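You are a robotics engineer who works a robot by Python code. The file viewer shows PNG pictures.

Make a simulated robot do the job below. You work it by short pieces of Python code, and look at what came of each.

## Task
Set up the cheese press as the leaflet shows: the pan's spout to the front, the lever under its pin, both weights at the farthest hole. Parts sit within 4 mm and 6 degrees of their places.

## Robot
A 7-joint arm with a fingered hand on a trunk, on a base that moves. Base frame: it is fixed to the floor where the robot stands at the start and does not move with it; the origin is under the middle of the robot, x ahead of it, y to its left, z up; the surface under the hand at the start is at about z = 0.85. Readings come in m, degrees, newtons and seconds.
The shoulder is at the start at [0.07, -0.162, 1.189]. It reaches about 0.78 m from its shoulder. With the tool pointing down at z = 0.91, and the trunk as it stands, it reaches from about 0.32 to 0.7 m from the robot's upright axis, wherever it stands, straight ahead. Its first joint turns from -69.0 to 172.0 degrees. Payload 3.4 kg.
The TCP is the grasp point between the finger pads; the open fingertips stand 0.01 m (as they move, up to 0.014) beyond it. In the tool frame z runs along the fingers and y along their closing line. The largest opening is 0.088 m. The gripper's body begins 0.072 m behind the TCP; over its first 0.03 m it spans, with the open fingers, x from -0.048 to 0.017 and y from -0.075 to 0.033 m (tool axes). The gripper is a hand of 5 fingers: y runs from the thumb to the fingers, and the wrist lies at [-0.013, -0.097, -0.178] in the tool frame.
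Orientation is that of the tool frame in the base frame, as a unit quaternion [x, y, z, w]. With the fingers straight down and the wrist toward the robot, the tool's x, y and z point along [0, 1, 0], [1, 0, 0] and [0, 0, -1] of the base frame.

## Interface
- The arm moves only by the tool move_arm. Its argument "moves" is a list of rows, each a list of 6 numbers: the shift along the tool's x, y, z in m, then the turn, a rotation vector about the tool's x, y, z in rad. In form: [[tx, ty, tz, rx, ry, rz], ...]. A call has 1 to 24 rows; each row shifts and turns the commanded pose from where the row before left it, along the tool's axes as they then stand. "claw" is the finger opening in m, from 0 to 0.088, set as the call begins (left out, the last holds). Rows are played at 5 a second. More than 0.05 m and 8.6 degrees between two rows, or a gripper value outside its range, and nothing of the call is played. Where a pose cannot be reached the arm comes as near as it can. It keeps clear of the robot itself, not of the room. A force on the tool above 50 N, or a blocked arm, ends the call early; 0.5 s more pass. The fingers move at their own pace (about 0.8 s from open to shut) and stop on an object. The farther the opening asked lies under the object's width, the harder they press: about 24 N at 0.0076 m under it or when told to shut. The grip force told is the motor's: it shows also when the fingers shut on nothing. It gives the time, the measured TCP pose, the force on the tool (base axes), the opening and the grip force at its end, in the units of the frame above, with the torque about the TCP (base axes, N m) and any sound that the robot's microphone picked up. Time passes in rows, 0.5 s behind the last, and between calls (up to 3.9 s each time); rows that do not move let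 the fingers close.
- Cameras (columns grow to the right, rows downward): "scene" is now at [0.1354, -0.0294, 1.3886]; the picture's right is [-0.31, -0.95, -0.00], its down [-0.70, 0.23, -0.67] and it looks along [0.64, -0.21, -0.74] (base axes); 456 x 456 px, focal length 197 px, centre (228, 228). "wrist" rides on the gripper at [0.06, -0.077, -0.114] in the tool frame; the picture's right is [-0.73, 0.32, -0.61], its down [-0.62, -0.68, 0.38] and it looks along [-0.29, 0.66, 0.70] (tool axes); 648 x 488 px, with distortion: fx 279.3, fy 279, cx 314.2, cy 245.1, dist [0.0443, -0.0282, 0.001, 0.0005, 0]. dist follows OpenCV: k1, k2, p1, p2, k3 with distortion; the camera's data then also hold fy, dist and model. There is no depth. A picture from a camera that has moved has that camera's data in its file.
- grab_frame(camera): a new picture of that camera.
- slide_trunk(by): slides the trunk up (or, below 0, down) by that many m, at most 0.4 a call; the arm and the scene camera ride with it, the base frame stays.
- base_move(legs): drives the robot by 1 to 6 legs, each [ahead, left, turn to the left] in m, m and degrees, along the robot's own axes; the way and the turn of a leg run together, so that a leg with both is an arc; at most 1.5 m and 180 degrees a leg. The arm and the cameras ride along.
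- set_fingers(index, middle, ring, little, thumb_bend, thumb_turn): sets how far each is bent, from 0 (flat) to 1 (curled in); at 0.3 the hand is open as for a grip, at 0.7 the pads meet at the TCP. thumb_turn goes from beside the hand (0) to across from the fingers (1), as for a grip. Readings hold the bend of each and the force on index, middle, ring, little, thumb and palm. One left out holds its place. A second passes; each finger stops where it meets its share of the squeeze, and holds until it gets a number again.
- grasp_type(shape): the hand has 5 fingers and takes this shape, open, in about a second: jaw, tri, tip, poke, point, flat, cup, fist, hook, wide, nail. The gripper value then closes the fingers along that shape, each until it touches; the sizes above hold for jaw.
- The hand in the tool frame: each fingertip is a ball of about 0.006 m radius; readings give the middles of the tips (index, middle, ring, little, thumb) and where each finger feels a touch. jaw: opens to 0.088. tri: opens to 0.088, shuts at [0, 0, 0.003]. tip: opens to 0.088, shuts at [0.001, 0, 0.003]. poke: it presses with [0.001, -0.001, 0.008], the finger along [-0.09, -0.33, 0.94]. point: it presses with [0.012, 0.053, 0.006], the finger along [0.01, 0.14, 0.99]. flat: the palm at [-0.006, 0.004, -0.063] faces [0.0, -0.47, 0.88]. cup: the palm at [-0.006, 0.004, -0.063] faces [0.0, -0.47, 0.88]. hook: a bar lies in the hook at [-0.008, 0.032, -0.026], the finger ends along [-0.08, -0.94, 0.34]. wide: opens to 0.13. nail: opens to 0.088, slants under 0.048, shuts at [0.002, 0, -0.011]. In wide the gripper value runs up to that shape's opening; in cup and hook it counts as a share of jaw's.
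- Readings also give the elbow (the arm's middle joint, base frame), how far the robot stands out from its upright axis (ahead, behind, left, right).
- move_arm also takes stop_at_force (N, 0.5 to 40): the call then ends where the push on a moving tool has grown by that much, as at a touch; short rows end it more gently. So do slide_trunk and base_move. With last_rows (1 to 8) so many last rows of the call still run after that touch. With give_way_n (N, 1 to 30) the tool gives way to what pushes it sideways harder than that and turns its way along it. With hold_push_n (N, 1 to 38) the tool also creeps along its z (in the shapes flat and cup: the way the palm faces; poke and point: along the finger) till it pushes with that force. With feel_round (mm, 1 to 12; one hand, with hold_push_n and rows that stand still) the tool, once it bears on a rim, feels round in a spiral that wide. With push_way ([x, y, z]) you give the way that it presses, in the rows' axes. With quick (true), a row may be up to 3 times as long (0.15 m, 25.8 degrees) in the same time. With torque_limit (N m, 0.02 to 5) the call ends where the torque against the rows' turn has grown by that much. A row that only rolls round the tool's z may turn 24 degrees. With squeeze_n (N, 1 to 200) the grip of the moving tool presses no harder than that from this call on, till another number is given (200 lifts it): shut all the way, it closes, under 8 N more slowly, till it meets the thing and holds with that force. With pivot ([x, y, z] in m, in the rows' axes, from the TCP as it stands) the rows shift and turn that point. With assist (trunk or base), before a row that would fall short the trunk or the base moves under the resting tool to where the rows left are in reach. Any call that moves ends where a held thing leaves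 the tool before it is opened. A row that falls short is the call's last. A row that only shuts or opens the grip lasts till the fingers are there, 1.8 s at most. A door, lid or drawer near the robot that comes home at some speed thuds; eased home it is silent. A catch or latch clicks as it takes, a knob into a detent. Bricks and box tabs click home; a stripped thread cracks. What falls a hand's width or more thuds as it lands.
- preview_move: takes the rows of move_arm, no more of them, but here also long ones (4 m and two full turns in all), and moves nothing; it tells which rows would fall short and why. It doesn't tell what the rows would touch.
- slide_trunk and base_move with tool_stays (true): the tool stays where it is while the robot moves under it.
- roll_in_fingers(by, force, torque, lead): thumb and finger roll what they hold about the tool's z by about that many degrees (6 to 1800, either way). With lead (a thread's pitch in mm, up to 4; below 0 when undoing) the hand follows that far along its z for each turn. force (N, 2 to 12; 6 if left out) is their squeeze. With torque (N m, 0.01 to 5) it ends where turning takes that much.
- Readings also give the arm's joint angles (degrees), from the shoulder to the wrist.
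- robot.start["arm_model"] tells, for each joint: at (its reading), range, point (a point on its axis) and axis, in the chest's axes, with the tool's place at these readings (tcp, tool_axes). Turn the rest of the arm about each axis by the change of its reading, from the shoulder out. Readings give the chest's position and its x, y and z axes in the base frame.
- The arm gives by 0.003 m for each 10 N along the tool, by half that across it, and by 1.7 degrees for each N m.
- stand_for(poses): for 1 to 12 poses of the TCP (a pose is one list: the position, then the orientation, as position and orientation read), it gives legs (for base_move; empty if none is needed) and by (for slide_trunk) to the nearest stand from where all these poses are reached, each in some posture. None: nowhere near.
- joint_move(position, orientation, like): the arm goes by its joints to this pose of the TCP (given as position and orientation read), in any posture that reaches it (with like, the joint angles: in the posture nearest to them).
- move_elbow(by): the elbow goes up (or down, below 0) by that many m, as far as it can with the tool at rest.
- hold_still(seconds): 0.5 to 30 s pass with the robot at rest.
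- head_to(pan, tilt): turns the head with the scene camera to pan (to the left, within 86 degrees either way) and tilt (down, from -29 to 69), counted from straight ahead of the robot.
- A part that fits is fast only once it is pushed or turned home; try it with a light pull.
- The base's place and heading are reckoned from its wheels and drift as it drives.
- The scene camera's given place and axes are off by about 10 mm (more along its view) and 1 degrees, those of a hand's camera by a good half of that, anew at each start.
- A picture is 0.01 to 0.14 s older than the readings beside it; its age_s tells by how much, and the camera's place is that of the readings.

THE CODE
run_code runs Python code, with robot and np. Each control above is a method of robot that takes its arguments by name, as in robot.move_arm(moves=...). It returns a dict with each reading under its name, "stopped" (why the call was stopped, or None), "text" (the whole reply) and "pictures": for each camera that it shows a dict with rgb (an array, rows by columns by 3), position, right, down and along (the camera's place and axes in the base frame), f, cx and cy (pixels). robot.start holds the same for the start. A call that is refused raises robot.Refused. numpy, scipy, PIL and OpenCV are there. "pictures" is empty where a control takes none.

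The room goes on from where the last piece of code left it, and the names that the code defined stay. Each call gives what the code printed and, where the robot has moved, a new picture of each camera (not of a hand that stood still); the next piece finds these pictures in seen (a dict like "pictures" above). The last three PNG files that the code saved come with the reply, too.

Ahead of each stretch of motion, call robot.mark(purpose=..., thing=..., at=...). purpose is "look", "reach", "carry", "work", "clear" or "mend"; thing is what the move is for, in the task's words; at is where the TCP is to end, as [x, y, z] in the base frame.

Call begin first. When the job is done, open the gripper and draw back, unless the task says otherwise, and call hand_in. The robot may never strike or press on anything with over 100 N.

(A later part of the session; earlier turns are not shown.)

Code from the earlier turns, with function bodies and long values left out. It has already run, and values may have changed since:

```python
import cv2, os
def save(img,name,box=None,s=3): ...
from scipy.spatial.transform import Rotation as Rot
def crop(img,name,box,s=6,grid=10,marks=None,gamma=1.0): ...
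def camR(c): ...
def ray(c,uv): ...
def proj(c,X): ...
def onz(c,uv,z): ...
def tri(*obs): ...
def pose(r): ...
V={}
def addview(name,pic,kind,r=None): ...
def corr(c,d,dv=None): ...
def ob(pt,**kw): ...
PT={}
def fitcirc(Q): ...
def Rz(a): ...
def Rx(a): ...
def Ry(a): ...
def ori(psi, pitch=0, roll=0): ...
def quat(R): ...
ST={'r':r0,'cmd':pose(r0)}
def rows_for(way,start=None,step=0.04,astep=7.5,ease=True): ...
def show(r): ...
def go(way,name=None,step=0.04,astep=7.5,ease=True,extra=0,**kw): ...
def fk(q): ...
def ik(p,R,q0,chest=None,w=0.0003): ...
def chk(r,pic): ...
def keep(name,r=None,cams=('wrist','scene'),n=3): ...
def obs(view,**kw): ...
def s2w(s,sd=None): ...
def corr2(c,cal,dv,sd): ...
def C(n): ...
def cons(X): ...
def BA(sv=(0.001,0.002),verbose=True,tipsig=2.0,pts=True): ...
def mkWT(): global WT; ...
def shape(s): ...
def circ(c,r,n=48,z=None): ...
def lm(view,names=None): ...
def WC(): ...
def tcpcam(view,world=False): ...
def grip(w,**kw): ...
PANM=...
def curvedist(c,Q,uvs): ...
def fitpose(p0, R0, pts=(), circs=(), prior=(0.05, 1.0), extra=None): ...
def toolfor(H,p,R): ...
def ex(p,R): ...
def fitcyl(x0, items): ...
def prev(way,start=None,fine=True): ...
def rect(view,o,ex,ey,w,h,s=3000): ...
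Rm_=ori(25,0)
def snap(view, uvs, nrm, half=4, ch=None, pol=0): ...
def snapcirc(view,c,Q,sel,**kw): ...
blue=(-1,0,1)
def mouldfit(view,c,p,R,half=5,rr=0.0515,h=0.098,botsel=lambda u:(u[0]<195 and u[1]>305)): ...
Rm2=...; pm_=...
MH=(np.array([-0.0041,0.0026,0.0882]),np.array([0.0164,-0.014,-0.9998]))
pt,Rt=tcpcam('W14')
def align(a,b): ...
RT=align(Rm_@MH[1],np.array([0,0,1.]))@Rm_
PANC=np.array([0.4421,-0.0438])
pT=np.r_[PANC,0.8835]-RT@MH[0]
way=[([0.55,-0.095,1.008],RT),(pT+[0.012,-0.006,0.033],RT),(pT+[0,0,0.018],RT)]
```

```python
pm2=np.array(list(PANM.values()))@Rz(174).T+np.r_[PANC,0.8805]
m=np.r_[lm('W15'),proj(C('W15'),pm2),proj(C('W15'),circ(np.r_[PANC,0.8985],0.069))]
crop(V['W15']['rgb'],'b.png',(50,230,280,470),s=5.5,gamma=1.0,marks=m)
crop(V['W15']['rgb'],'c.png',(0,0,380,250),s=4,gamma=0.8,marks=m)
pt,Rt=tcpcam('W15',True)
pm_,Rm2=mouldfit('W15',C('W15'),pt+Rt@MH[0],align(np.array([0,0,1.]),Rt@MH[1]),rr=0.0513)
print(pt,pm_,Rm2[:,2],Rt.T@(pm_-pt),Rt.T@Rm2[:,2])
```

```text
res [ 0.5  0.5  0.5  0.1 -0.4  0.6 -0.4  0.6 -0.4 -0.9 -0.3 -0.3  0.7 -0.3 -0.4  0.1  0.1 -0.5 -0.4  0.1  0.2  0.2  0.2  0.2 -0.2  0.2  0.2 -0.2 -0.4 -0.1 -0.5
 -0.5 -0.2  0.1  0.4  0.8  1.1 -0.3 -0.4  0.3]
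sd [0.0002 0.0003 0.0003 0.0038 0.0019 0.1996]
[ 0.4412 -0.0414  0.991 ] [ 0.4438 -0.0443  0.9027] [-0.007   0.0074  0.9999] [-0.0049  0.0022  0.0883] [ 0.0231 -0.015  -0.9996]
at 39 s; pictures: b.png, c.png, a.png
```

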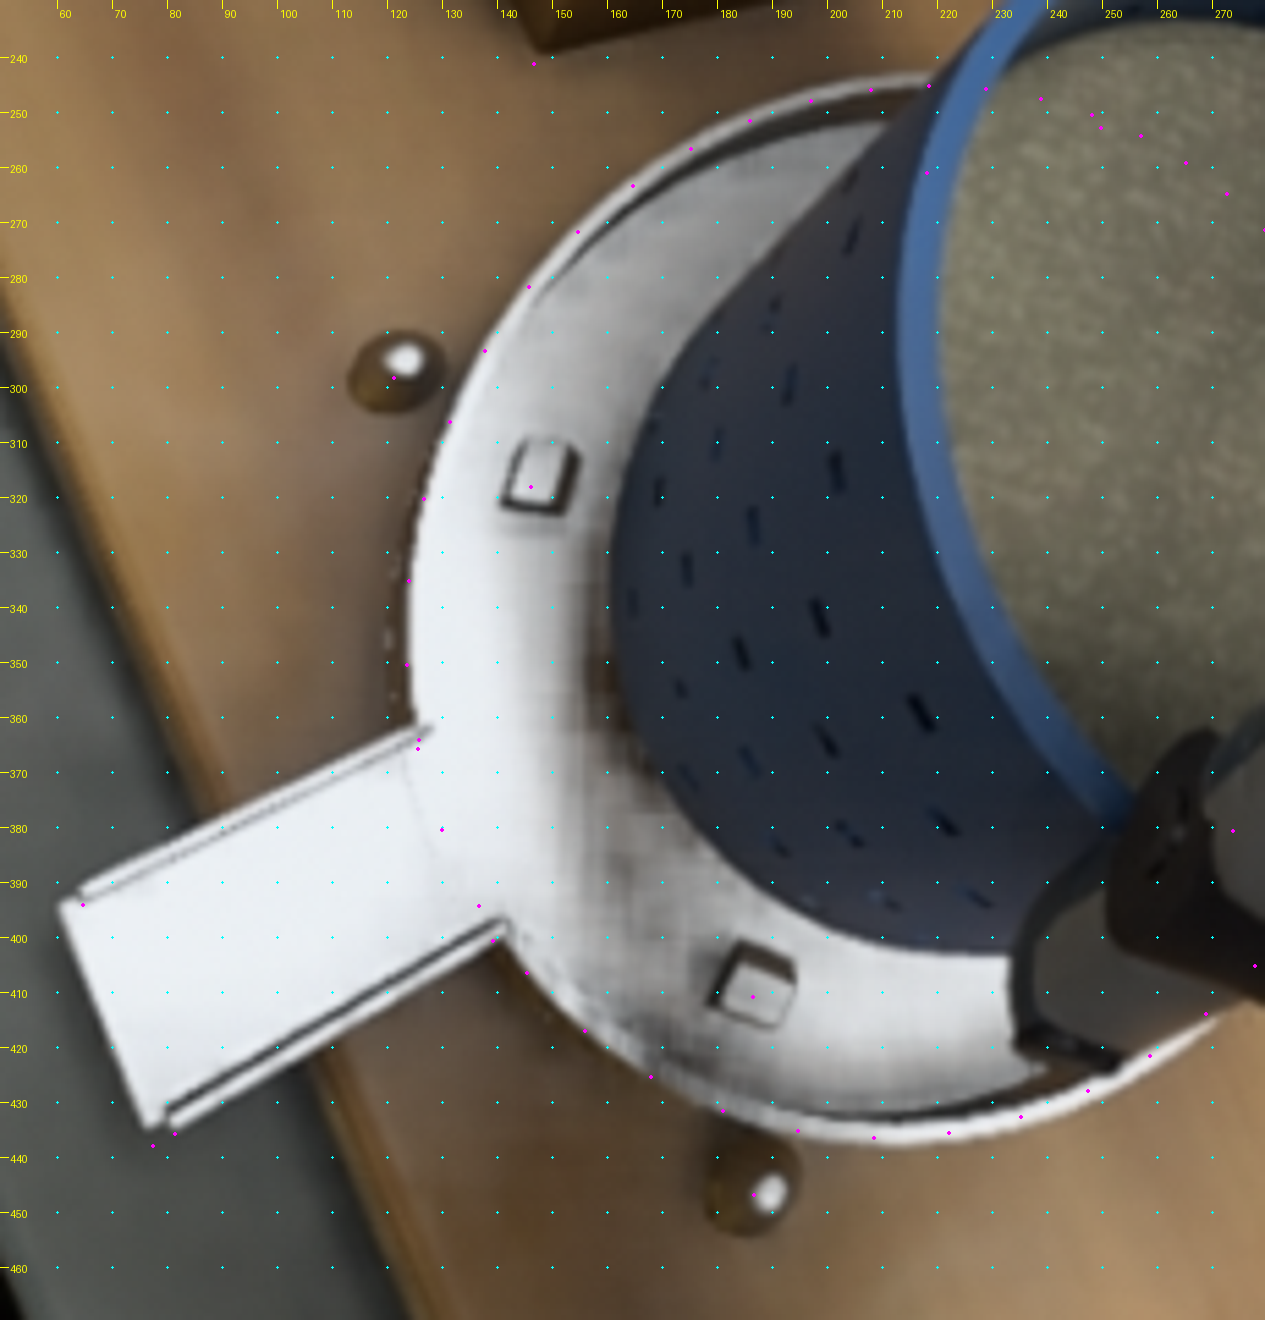

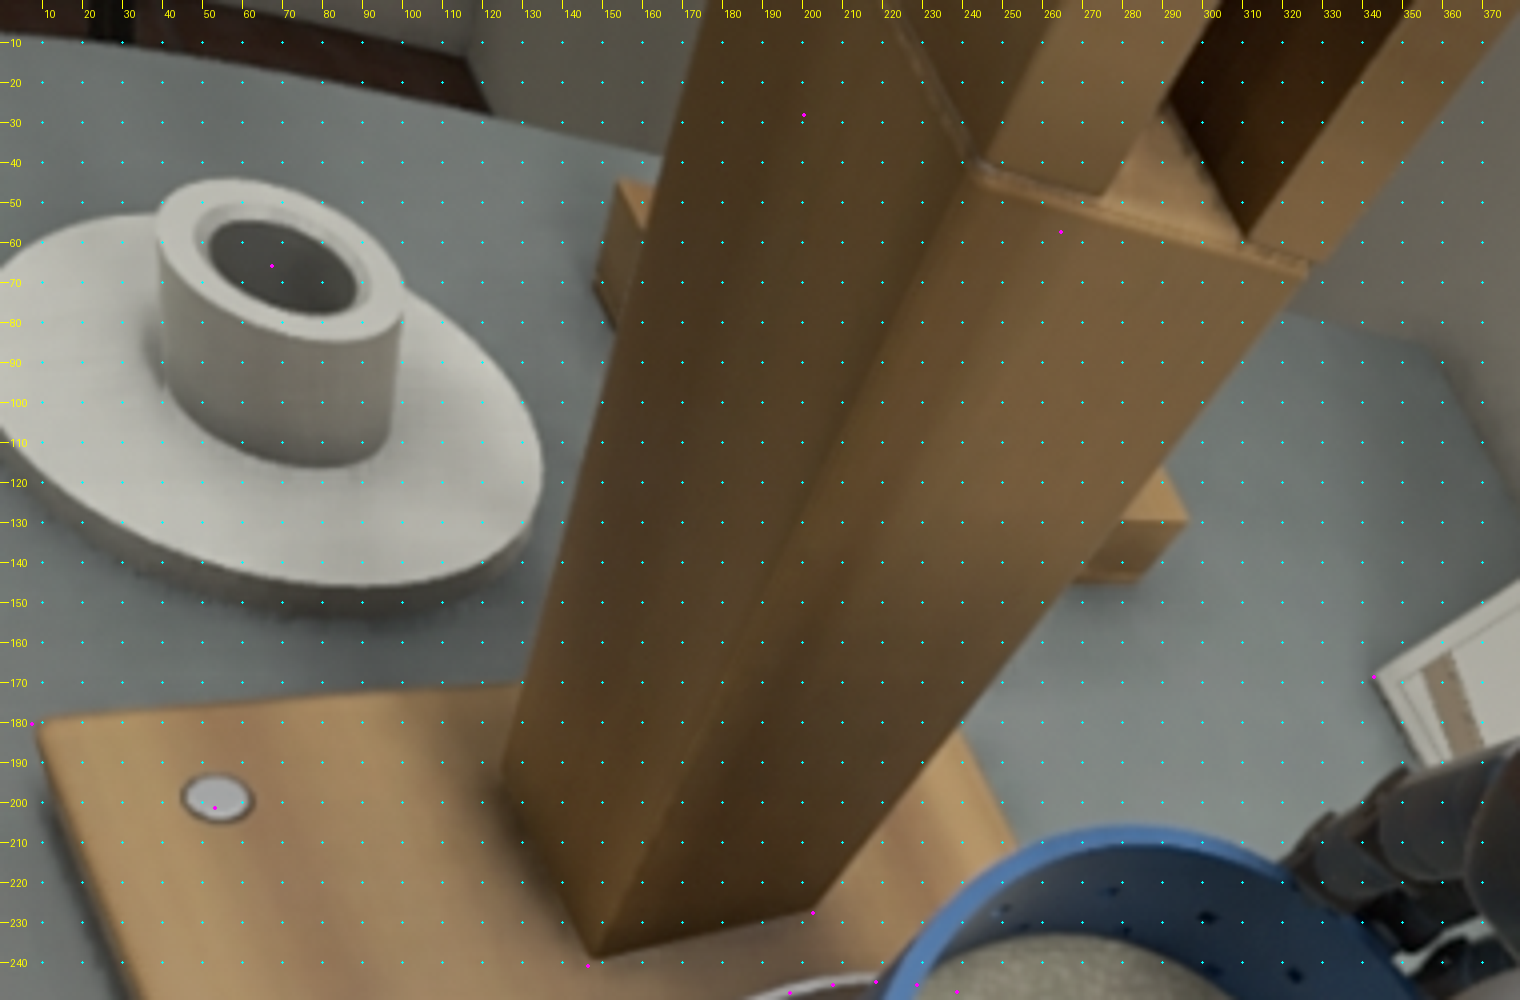

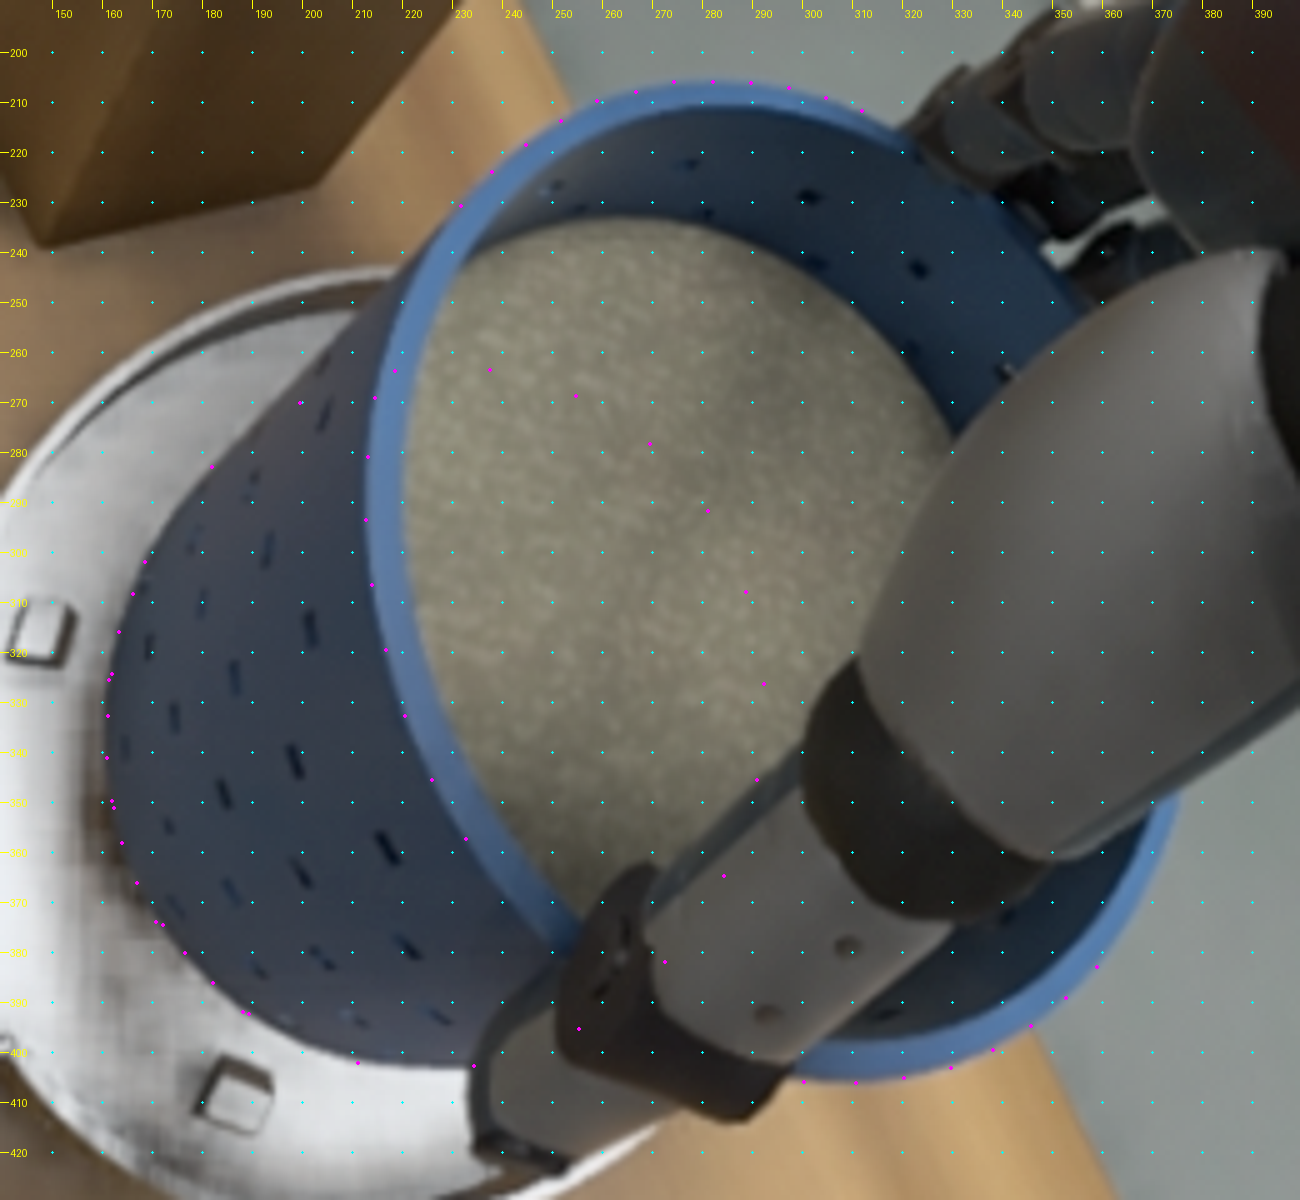

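```python
p_,R_=ST['cmd']
r=go([(p_+[-0.0007,0.0008,-0.008],R_),(p_+[-0.0007,0.0008,-0.024],R_)],'16',step=0.005,stop_at_force=7)
obs('W15',scrFL=(53.7,198.8),bFL=(8.3,179),postbotFR=(148,239.3),postbotBR=(203,226.7),sFL=(121.7,297),sFR=(186.5,445.5),folltop=(69.3,64.3),lfBL=(342.7,168.3))
pt,Rt=tcpcam('W16',True)
pm_,Rm2=mouldfit('W16',C('W16'),pt+Rt@MH[0],align(np.array([0,0,1.]),Rt@MH[1]),rr=0.0513)
print(pt,pm_,Rm2[:,2],Rt.T@(pm_-pt),Rt.T@Rm2[:,2])
```

```text
t 40.7 p [ 0.4411 -0.0416  0.9766] err mm [ 2.1 -0.4 10.8] deg [-0.2 -0.4  0. ] F [1.2, 0.1, -2.9] T [0.09, -0.07, -0.01] w 0.0931 g 23.9 ff [15.7, 9.0, 5.2, 0.0, 27.1, 0.1] stopped stopped in row 6: the force on the tool changed by as much as was asked; the commanded pose now lies on the row's line, as far along as the tool got
   q [107.8, 7.6, -115.6, 112.9, 56.6, -58.3, 95.9] elbow [0.3685, -0.3293, 1.2712] chest [0.0004, -0.1513, 1.1897]
   > touch: [[0.0054, 0.0497, -0.0076], [-0.0098, 0.0493, 0.0017], [-0.0218, 0.0469, -0.0013], -, [0.0008, -0.0528, -0.0086]]
   > joints allow a turn about the tool's z of: [80.0, -40.0]
   > stopped in row 6: the force on the tool changed by as much as was asked; the commanded pose now lies on the row's line, as far along as the tool got
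res [-1.5 -1.  -1.  -0.  -1.  -0.1  0.4  0.4  0.9  0.4  0.9  0.9 -0.2 -0.7  0.3  1.3  0.8  0.8  0.2 -0.3  0.3 -0.4 -0.1 -0.1 -0.  -0.7 -0.7 -2.2  2.5  2.5 -0.
 -0.7  4.3 -5.3  3.9  0.7 -5.3 -4.2 -1.4  4.3]
sd [0.0002 0.0003 0.0002 0.0039 0.0016 0.0765]
[ 0.4419 -0.0402  0.9758] [ 0.4445 -0.0429  0.887 ] [-0.0211 -0.0017  0.9998] [-0.0047  0.0019  0.0888] [ 0.0202 -0.028  -0.9994]
at 41 s; pictures: scene, wrist, a.png
```

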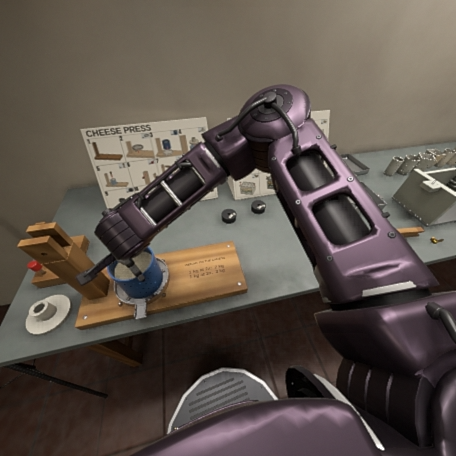

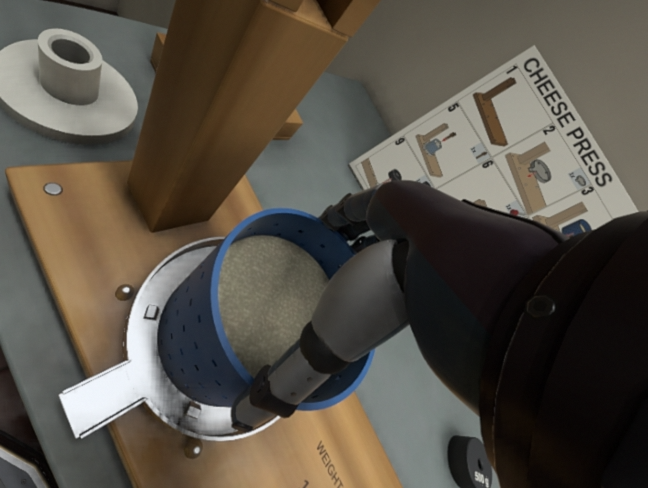

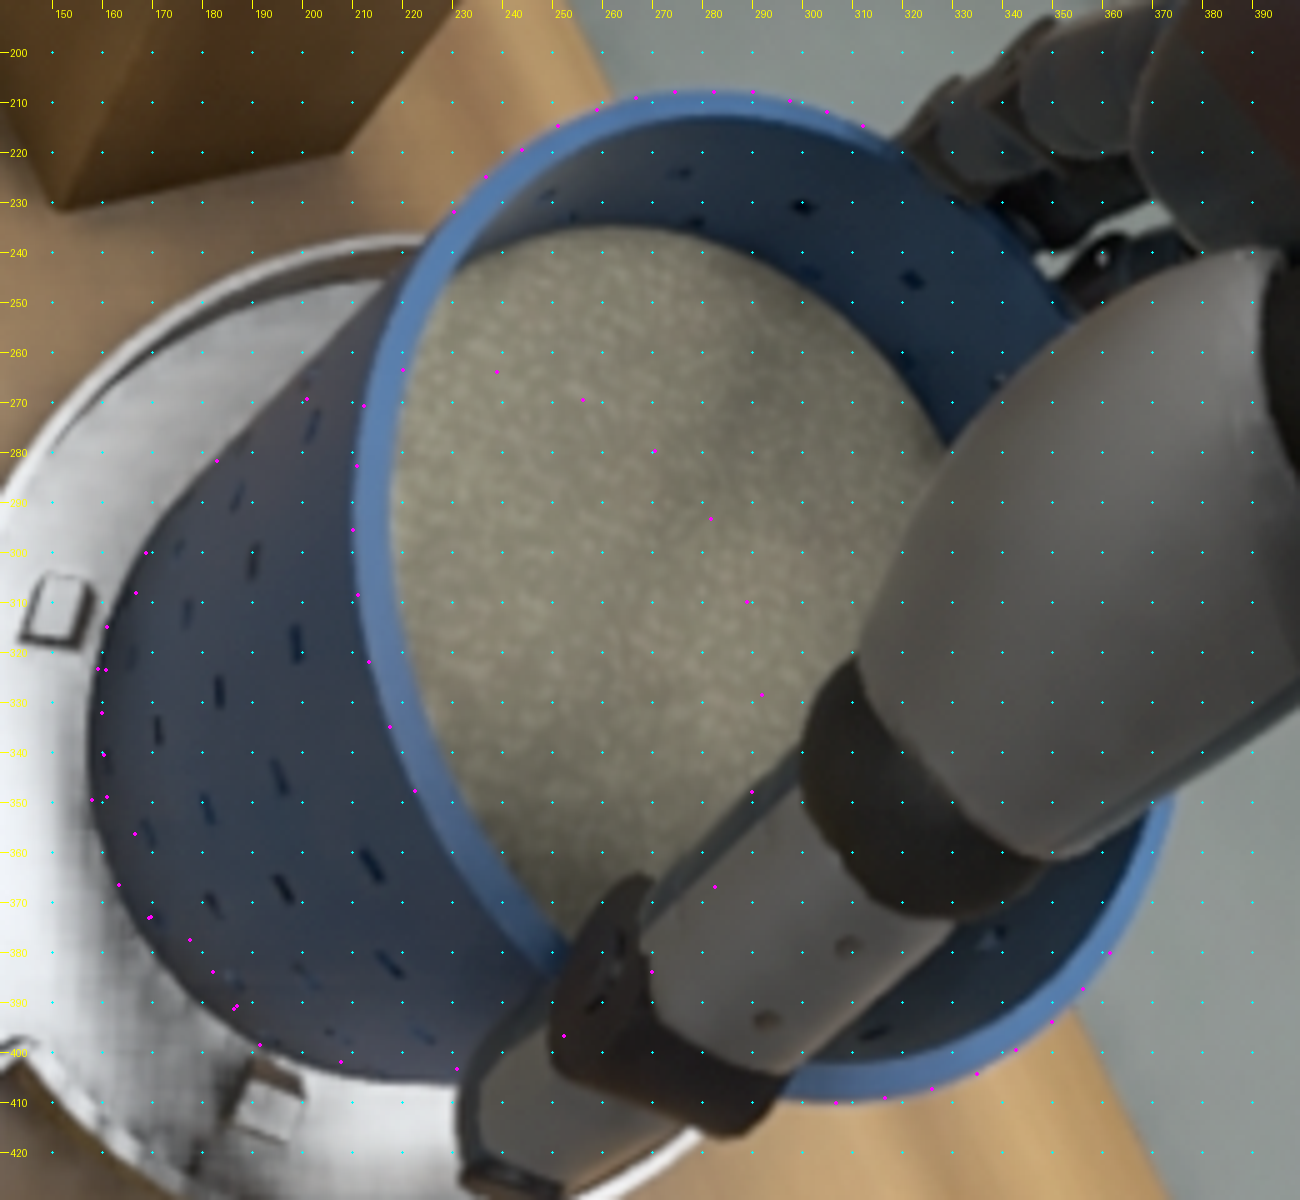

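```python
obs('W16',postbotFR=(151.7,232.2),postbotBR=(208.5,220))
crop(V['W16']['rgb'],'b.png',(110,275,250,465),s=7.5,gamma=0.9)
crop(V['S16']['rgb'],'c.png',(100,240,185,320),s=14,gamma=0.8)
crop(V['W16']['rgb'],'a.png',(0,0,160,220),s=6,gamma=0.8,marks=lm('W16'))
```

```text
at 41 s; pictures: b.png, c.png, a.png
```

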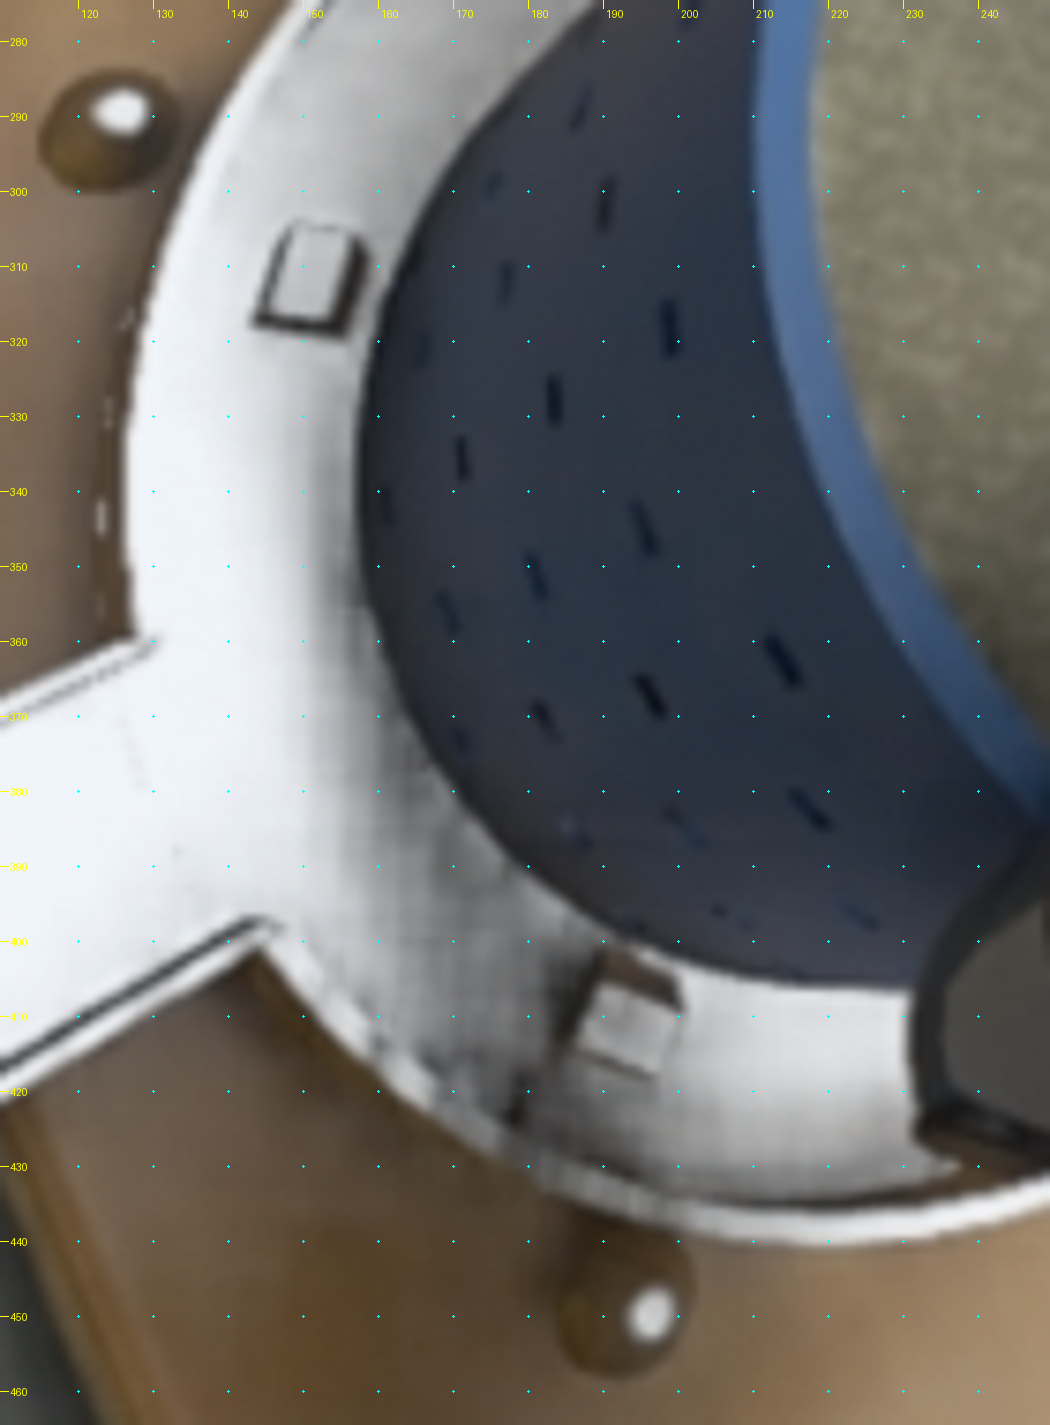

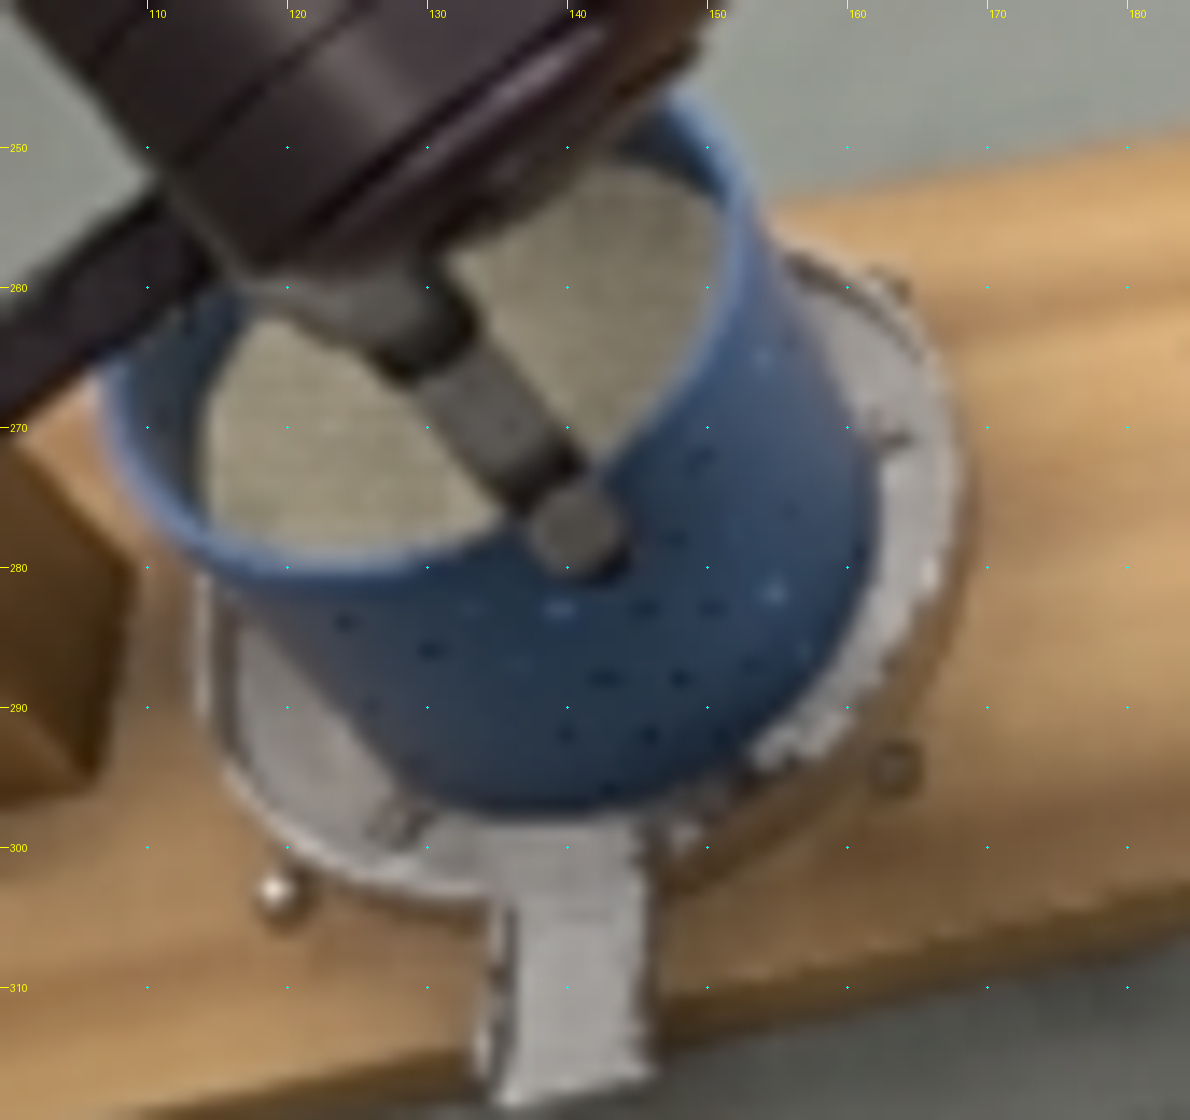

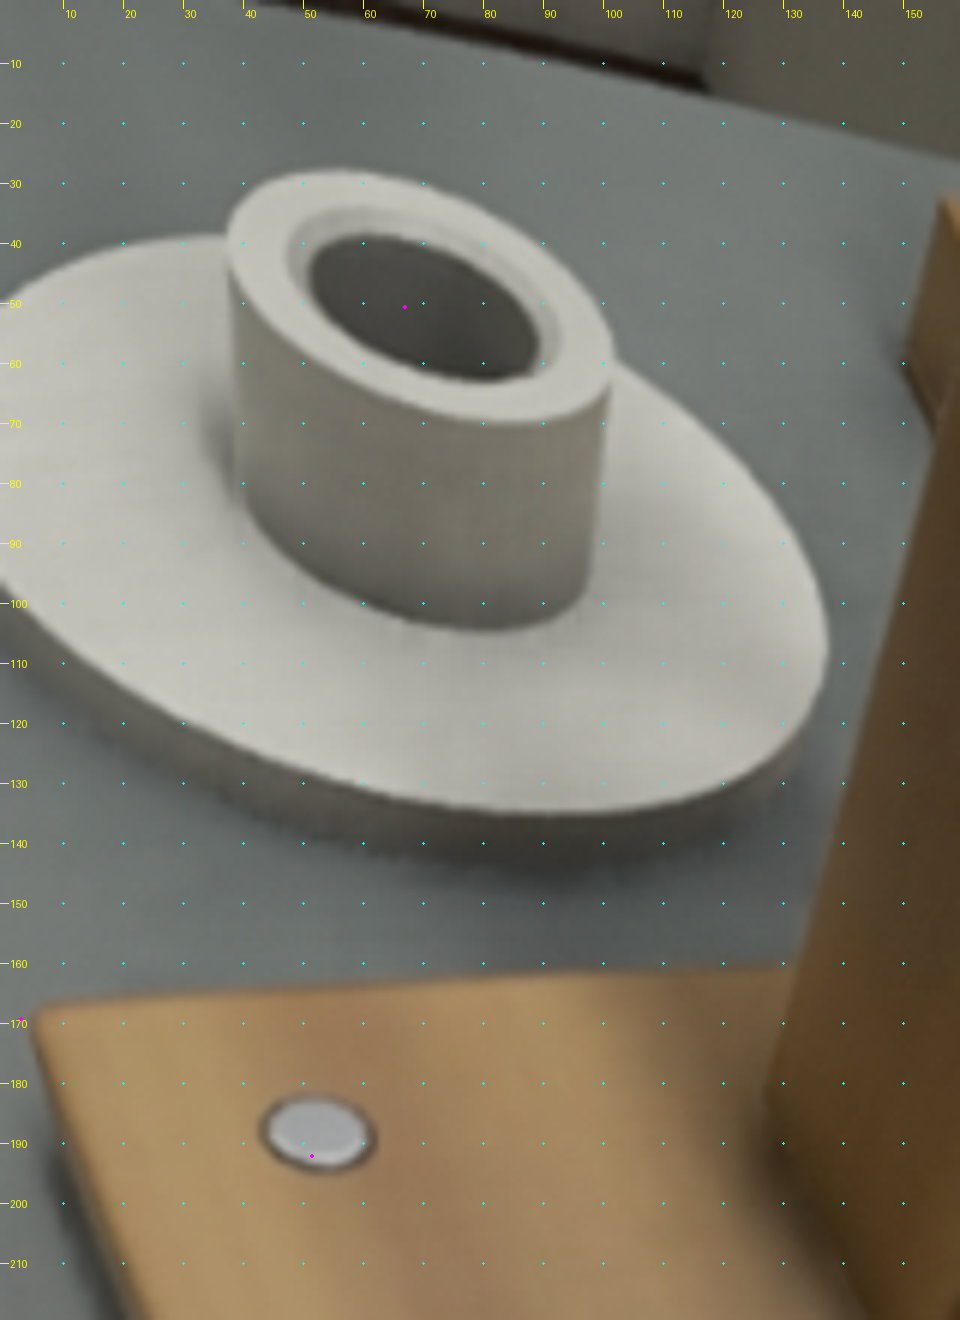

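```python
obs('W16',scrFL=(52.5,188.5),bFL=(4.3,167),sFL=(124.3,291.5),sFR=(193.7,448.5),folltop=(69.6,48.7))
obs('S16',sFR=(163,294.2),sFL=(119.3,303.3),postbotFR=(106.3,295.7),postbotBR=(109.2,280))
mkWT();BA(sv=(0.0013,0.002),pts=['sFR','sFL','sBR','sBL','hole','holeB','postFR','bFR','folltop','scrFL'])
PC=np.mean([PT[k] for k in('sBL','sBR','sFL','sFR')],0);print(PC)
def mouldfit(view,c,p,R,half=5,rr=0.0513,h=0.098,botsel=lambda u:(u[0]<200 and u[1]>300),bch=(1,1,1),bpol=1):
    import io,contextlib,sys
    for it in range(3):
        top=snapcirc(view,c,circ([0,0,h],rr,60)@R.T+p,lambda u:(u[1]<245 and 228<u[0]<315) or (u[1]>380 and 300<u[0]<372),ch=blue,pol=-1,half=half)
        top2=snapcirc(view,c,circ([0,0,h],rr,60)@R.T+p,lambda u:(260<u[1]<360 and u[0]<250),ch=(-0.3,0,1),pol=-1,half=half)
        bot=snapcirc(view,c,circ([0,0,0],rr,60)@R.T+p,botsel,ch=bch,pol=bpol,half=half+1)
        with contextlib.redirect_stdout(io.StringIO() if it<2 else sys.stdout):
            p,R=fitpose(p,R,(),[(c,rr,h,top,0.5),(c,rr,h,top2,0.7),(c,rr,0,bot,0.7)],prior=(0.05,0.2))
        half=3
    return p,R
for v in ('W15','W16'):
    pt,Rt=tcpcam(v,True)
    pm_,Rm2=mouldfit(v,C(v),pt+Rt@MH[0],align(np.array([0,0,1.]),Rt@MH[1]))
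    print(pt,pm_,Rm2[:,2],Rt.T@(pm_-pt),Rt.T@Rm2[:,2])
c=C('W16')
for z in (0.8835,0.8886):
  print(z,[np.round(np.r_[onz(c,u,z)[:2],np.linalg.norm(onz(c,u,z)[:2]-PC[:2])],4) for u in [(159.3,309.5),(155.5,320),(190,401),(199.5,405.5),(156,305.5),(153,317),(189.5,405),(200.5,409.5)]])
rim=snapcirc('W16',c,circ(np.r_[PC[:2],0.8985],0.0703,80),lambda u:(u[0]<215 and u[1]<290) or (u[1]>425 and u[0]>170 and u[0]<250),ch=(0,0,1),pol=-1,half=4)
print(fitcirc([onz(c,u,0.8985) for u in rim]))
```

```text
[ 0.0591 -0.0775 -0.1123] [[-0.7262  0.3224 -0.6072]
 [-0.6231 -0.682   0.383 ]
 [-0.2906  0.6565  0.6961]]
S0 32 rms 0.21 dv [ 0.4  0.4  0.2 -0.3 -0.4 -0. ] []
S1 31 rms 0.22 dv [ 0.3  0.   0.4  0.6 -0.2 -0.4] []
S16 4 rms 0.14 dv [-0.1 -0.3 -0.2 -0.4  0.2 -0.3] []
S3 7 rms 0.12 dv [ 0.  -0.   0.   0.2 -0.5  0.2] []
S8 3 rms 0.15 dv [-0.4  0.  -0.2 -0.1  0.6  0.1] []
S9 3 rms 0.15 dv [-0.4 -0.  -0.2 -0.1  0.6  0.1] []
W0 21 rms 0.24 dv [ 0.3  0.3  1.  -1.3  0.4  0.6] []
W1 15 rms 0.26 dv [-0.8  0.2  2.2 -0.3  0.9 -1. ] []
W11 2 rms 0.21 dv [ 0.1 -0.2 -1.5 -0.7  0.7 -0.9] []
W15 8 rms 0.17 dv [-0.1  0.1 -0.2 -0.5 -0.8  1.2] []
W16 7 rms 0.19 dv [-0.7 -1.   0.5 -0.4  0.3  0.5] []
W3 26 rms 0.32 dv [ 0.1 -0.2  0.5  2.5  2.3  0. ] []
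W4 17 rms 0.28 dv [-0.2  0.2 -0.2  0.3  0.6 -0.6] []
W8 11 rms 0.18 dv [ 0.4  1.1  0.3 -0.3 -0.4  0.2] []
W9 8 rms 0.25 dv [ 0.8 -0.4 -0.3  0.2 -0.7 -0.3] []
tip S0 0 [-1.  -0.6]; tip S0 3 [ 0.2 -0.3]; tip S0 4 [-0.2 -0.7]; tip W0 0 [-1.6 -0.4]; tip W0 1 [-1.8  0.7]; tip W0 4 [ 2.6 -4.6]; tip S3 4 [0.7 0.5]; tip S3 0 [1.1 1. ]; tip W4 0 [-0.8  2.3]; tip W4 1 [-2.9  1.7]; 
{'s': array([-0.0003,  0.0078, -0.0038, -0.0094,  0.0193,  0.0057]), 'w': array([ 0.0067, -0.0006, -0.0056, -0.0027,  0.0147, -0.0079])} {0: array([-0.0002, -0.0009, -0.0006]), 1: array([0., 0., 0.])}
sd [0.0016 0.0014 0.0015 0.0022 0.0026 0.0024 0.0007 0.0008 0.001  0.002  0.0017 0.0017]
postFR [0.4281 0.0492 1.1139] [0.0012 0.0009 0.0008]
hole [0.4302 0.0713 1.0837] [0.0012 0.001  0.0009]
sBL [0.5011 0.0049 0.8841] [0.0011 0.0009 0.001 ]
sBR [ 0.4903 -0.1018  0.884 ] [0.0009 0.0008 0.001 ]
sFL [0.3943 0.0157 0.8841] [0.0011 0.0009 0.001 ]
sFR [ 0.3835 -0.091   0.8841] [0.001  0.0008 0.001 ]
bFR [ 0.3314 -0.3071  0.8797] [0.0009 0.0009 0.001 ]
scrFL [0.3904 0.0973 0.8804] [0.0012 0.0011 0.001 ]
folltop [0.4381 0.1927 0.901 ] [0.0014 0.0014 0.0011]
holeB [0.4636 0.0676 1.0836] [0.0012 0.001  0.0009]
[ 0.4423 -0.0431  0.8841]
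res [ 0.6  0.6  0.6 -0.4 -0.4 -0.4 -0.4 -0.3  0.2 -0.3 -0.3 -0.3  0.7 -0.7 -0.2 -0.7 -0.1  0.4  0.9  0.5  0.1  0.1  0.1  0.4  0.   0.  -0.  -0.  -2.9 -3.3 -2.9
 -2.6  3.1  4.2  5.3  5.3  2.4 -2.2 -2.6 -2.2 -1.8 -1.8]
sd [0.0002 0.0002 0.0003 0.0029 0.0015 0.1994]
[ 0.4408 -0.0412  0.9909] [ 0.4426 -0.0433  0.9017] [ 0.0028 -0.0004  1.    ] [-0.0038  0.0017  0.0892] [ 0.0108 -0.0091 -0.9999]
res [ 0.1  0.1 -0.4  0.2 -0.8 -0.3  0.2 -0.3 -0.3  0.7  0.2  0.2 -0.8  0.2  0.1  0.1 -0.3  0.7  0.2  0.2 -0.2 -0.2  0.1  0.1  0.1  0.   0.  -0.   0.1 -0.3  0.
  0.   0.  -0.   0.7 -0.   0.3  0.3 -0.1 -0.1 -0.1 -0.1 -0.9]
sd [0.0003 0.0002 0.0004 0.0027 0.002  0.1986]
[ 0.4408 -0.0411  0.9763] [ 0.4415 -0.0443  0.887 ] [-0.0014  0.0041  1.    ] [-0.0043  0.      0.0893] [ 0.0165 -0.0083 -0.9998]
0.8835 [array([ 0.4062, -0.0051,  0.0524]), array([ 0.4011, -0.0101,  0.0527]), array([ 0.3946, -0.0669,  0.0533]), array([ 0.3978, -0.0732,  0.0537]), array([ 0.4057, -0.0016,  0.0553]), array([ 0.4008, -0.0076,  0.0546]), array([ 0.3932, -0.0687,  0.0553]), array([ 0.3972, -0.0756,  0.0556])]
0.8886 [array([ 0.4048, -0.0055,  0.0531]), array([ 0.3998, -0.0105,  0.0535]), array([ 0.3935, -0.0659,  0.0539]), array([ 0.3966, -0.072 ,  0.0541]), array([ 0.4043, -0.0022,  0.0558]), array([ 0.3995, -0.008 ,  0.0553]), array([ 0.3921, -0.0676,  0.0558]), array([ 0.396 , -0.0744,  0.0559])]
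(array([ 0.4434, -0.0437]), np.float64(0.07042107923260954), np.float64(0.0002309682534138019))
at 41 s; pictures: none, as the robot has not moved
```

```python
p_=np.array([0.4408,-0.0411,0.9763]);R_=tcpcam('W16')[1];ST['cmd']=(p_,R_)
r=go([(p_+[0.0012,0.0005,0.0005],R_),(p_+[0.0012,0.0005,-0.006],R_)],'17',step=0.002,stop_at_force=8,ease=False)
def loc(view,names,half=5):
    pass
pt,Rt=tcpcam('W17',True)
pm_,Rm2=mouldfit('W17',C('W17'),pt+Rt@MH[0],np.eye(3))
print(pt,pm_,Rm2[:,2],Rt.T@(pm_-pt),Rt.T@Rm2[:,2])
crop(V['W17']['rgb'],'b.png',(110,275,250,465),s=7.5,gamma=0.9,marks=lm('W17'))
```

```text
t 42.2 p [ 0.4398 -0.0404  0.9764] err mm [-2.2  0.2  6.1] deg [-0.2  0.3 -0. ] F [-0.2, -0.7, -3.1] T [0.03, 0.02, 0.01] w 0.0929 g 23.7 ff [17.2, 8.7, 5.3, 0.1, 29.5, 0.0] stopped stopped in row 4: the force on the tool changed by as much as was asked; the commanded pose now lies on the row's line, as far along as the tool got
   q [107.7, 7.6, -115.4, 112.6, 57.1, -58.3, 95.3] elbow [0.3685, -0.3293, 1.2712] chest [0.0001, -0.1514, 1.1897]
   > touch: [[0.0062, 0.0498, -0.0087], [-0.0097, 0.051, 0.0018], [-0.0224, 0.0471, -0.0009], -, [0.0015, -0.0534, -0.007]]
   > joints allow a turn about the tool's z of: [80.0, -40.0]
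   > stopped in row 4: the force on the tool changed by as much as was asked; the commanded pose now lies on the row's line, as far along as the tool got
res [-0.  -0.  -0.   0.5 -0.5 -0.5  0.   0.  -0.5  0.   0.5  0.5  0.1 -0.4  0.1  0.6  0.   0.5 -0.  -0.5  0.   0.4 -0.3  0.1  0.1 -0.3  0.1 -0.6 -0.2  0.1  0.1
  0.1  0.1  0.1 -0.2  0.1 -0.2  0.1  0.1  0.1 -0.3 -0.3]
sd [0.0001 0.0003 0.0003 0.0034 0.0021 0.0925]
[ 0.4421 -0.041   0.9774] [ 0.4429 -0.0439  0.8876] [-0.0012  0.0023  1.    ] [-0.0041  0.0007  0.0898] [ 0.0156 -0.013  -0.9998]
at 42 s; pictures: scene, wrist, b.png
```

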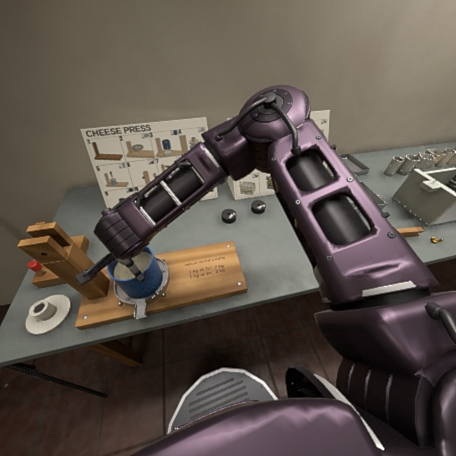

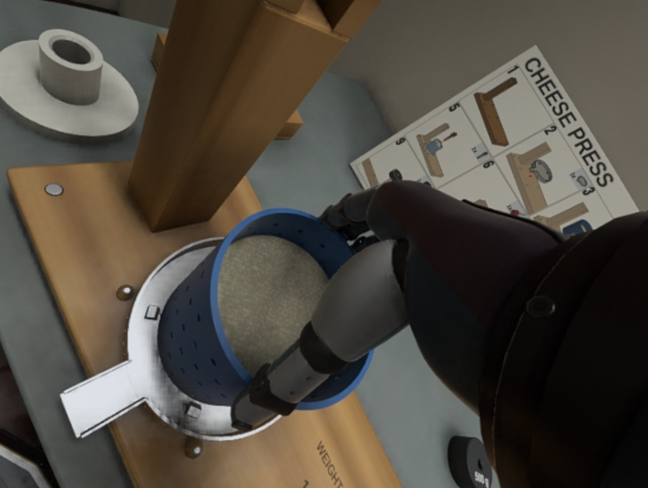

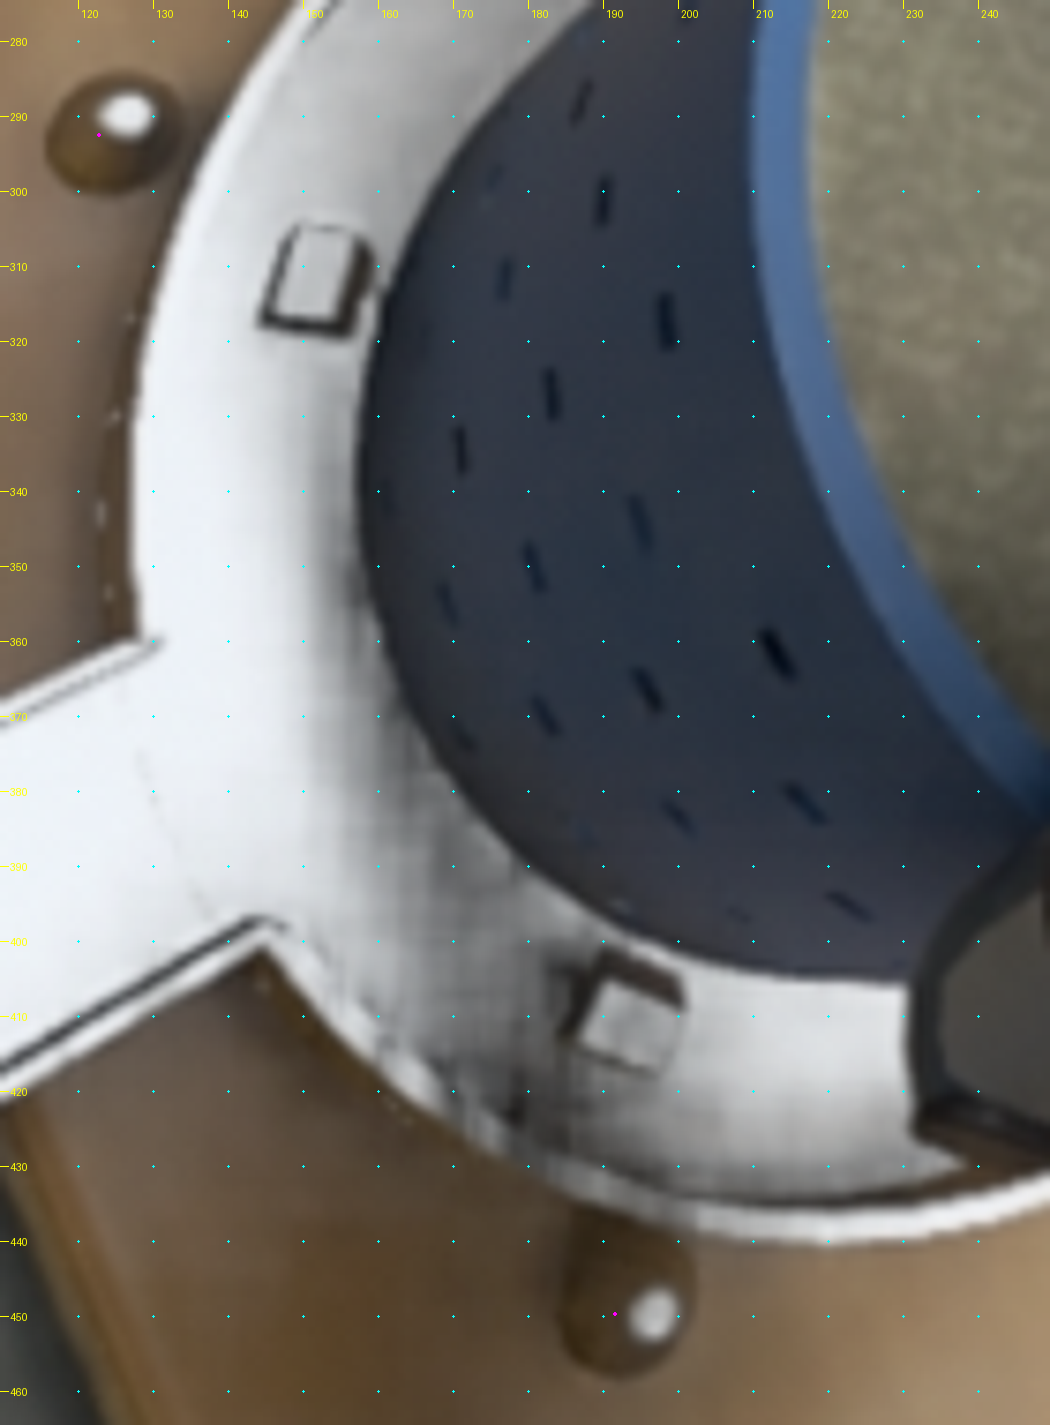

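```python
crop(V['W4']['rgb'],'a.png',(140,165,270,235),s=11,gamma=0.7)
crop(V['W3']['rgb'],'b.png',(55,245,190,330),s=11,gamma=0.8)
crop(V['W10']['rgb'],'c.png',(150,145,320,320),s=8,gamma=0.6)
```

```text
at 42 s; pictures: a.png, b.png, c.png
```

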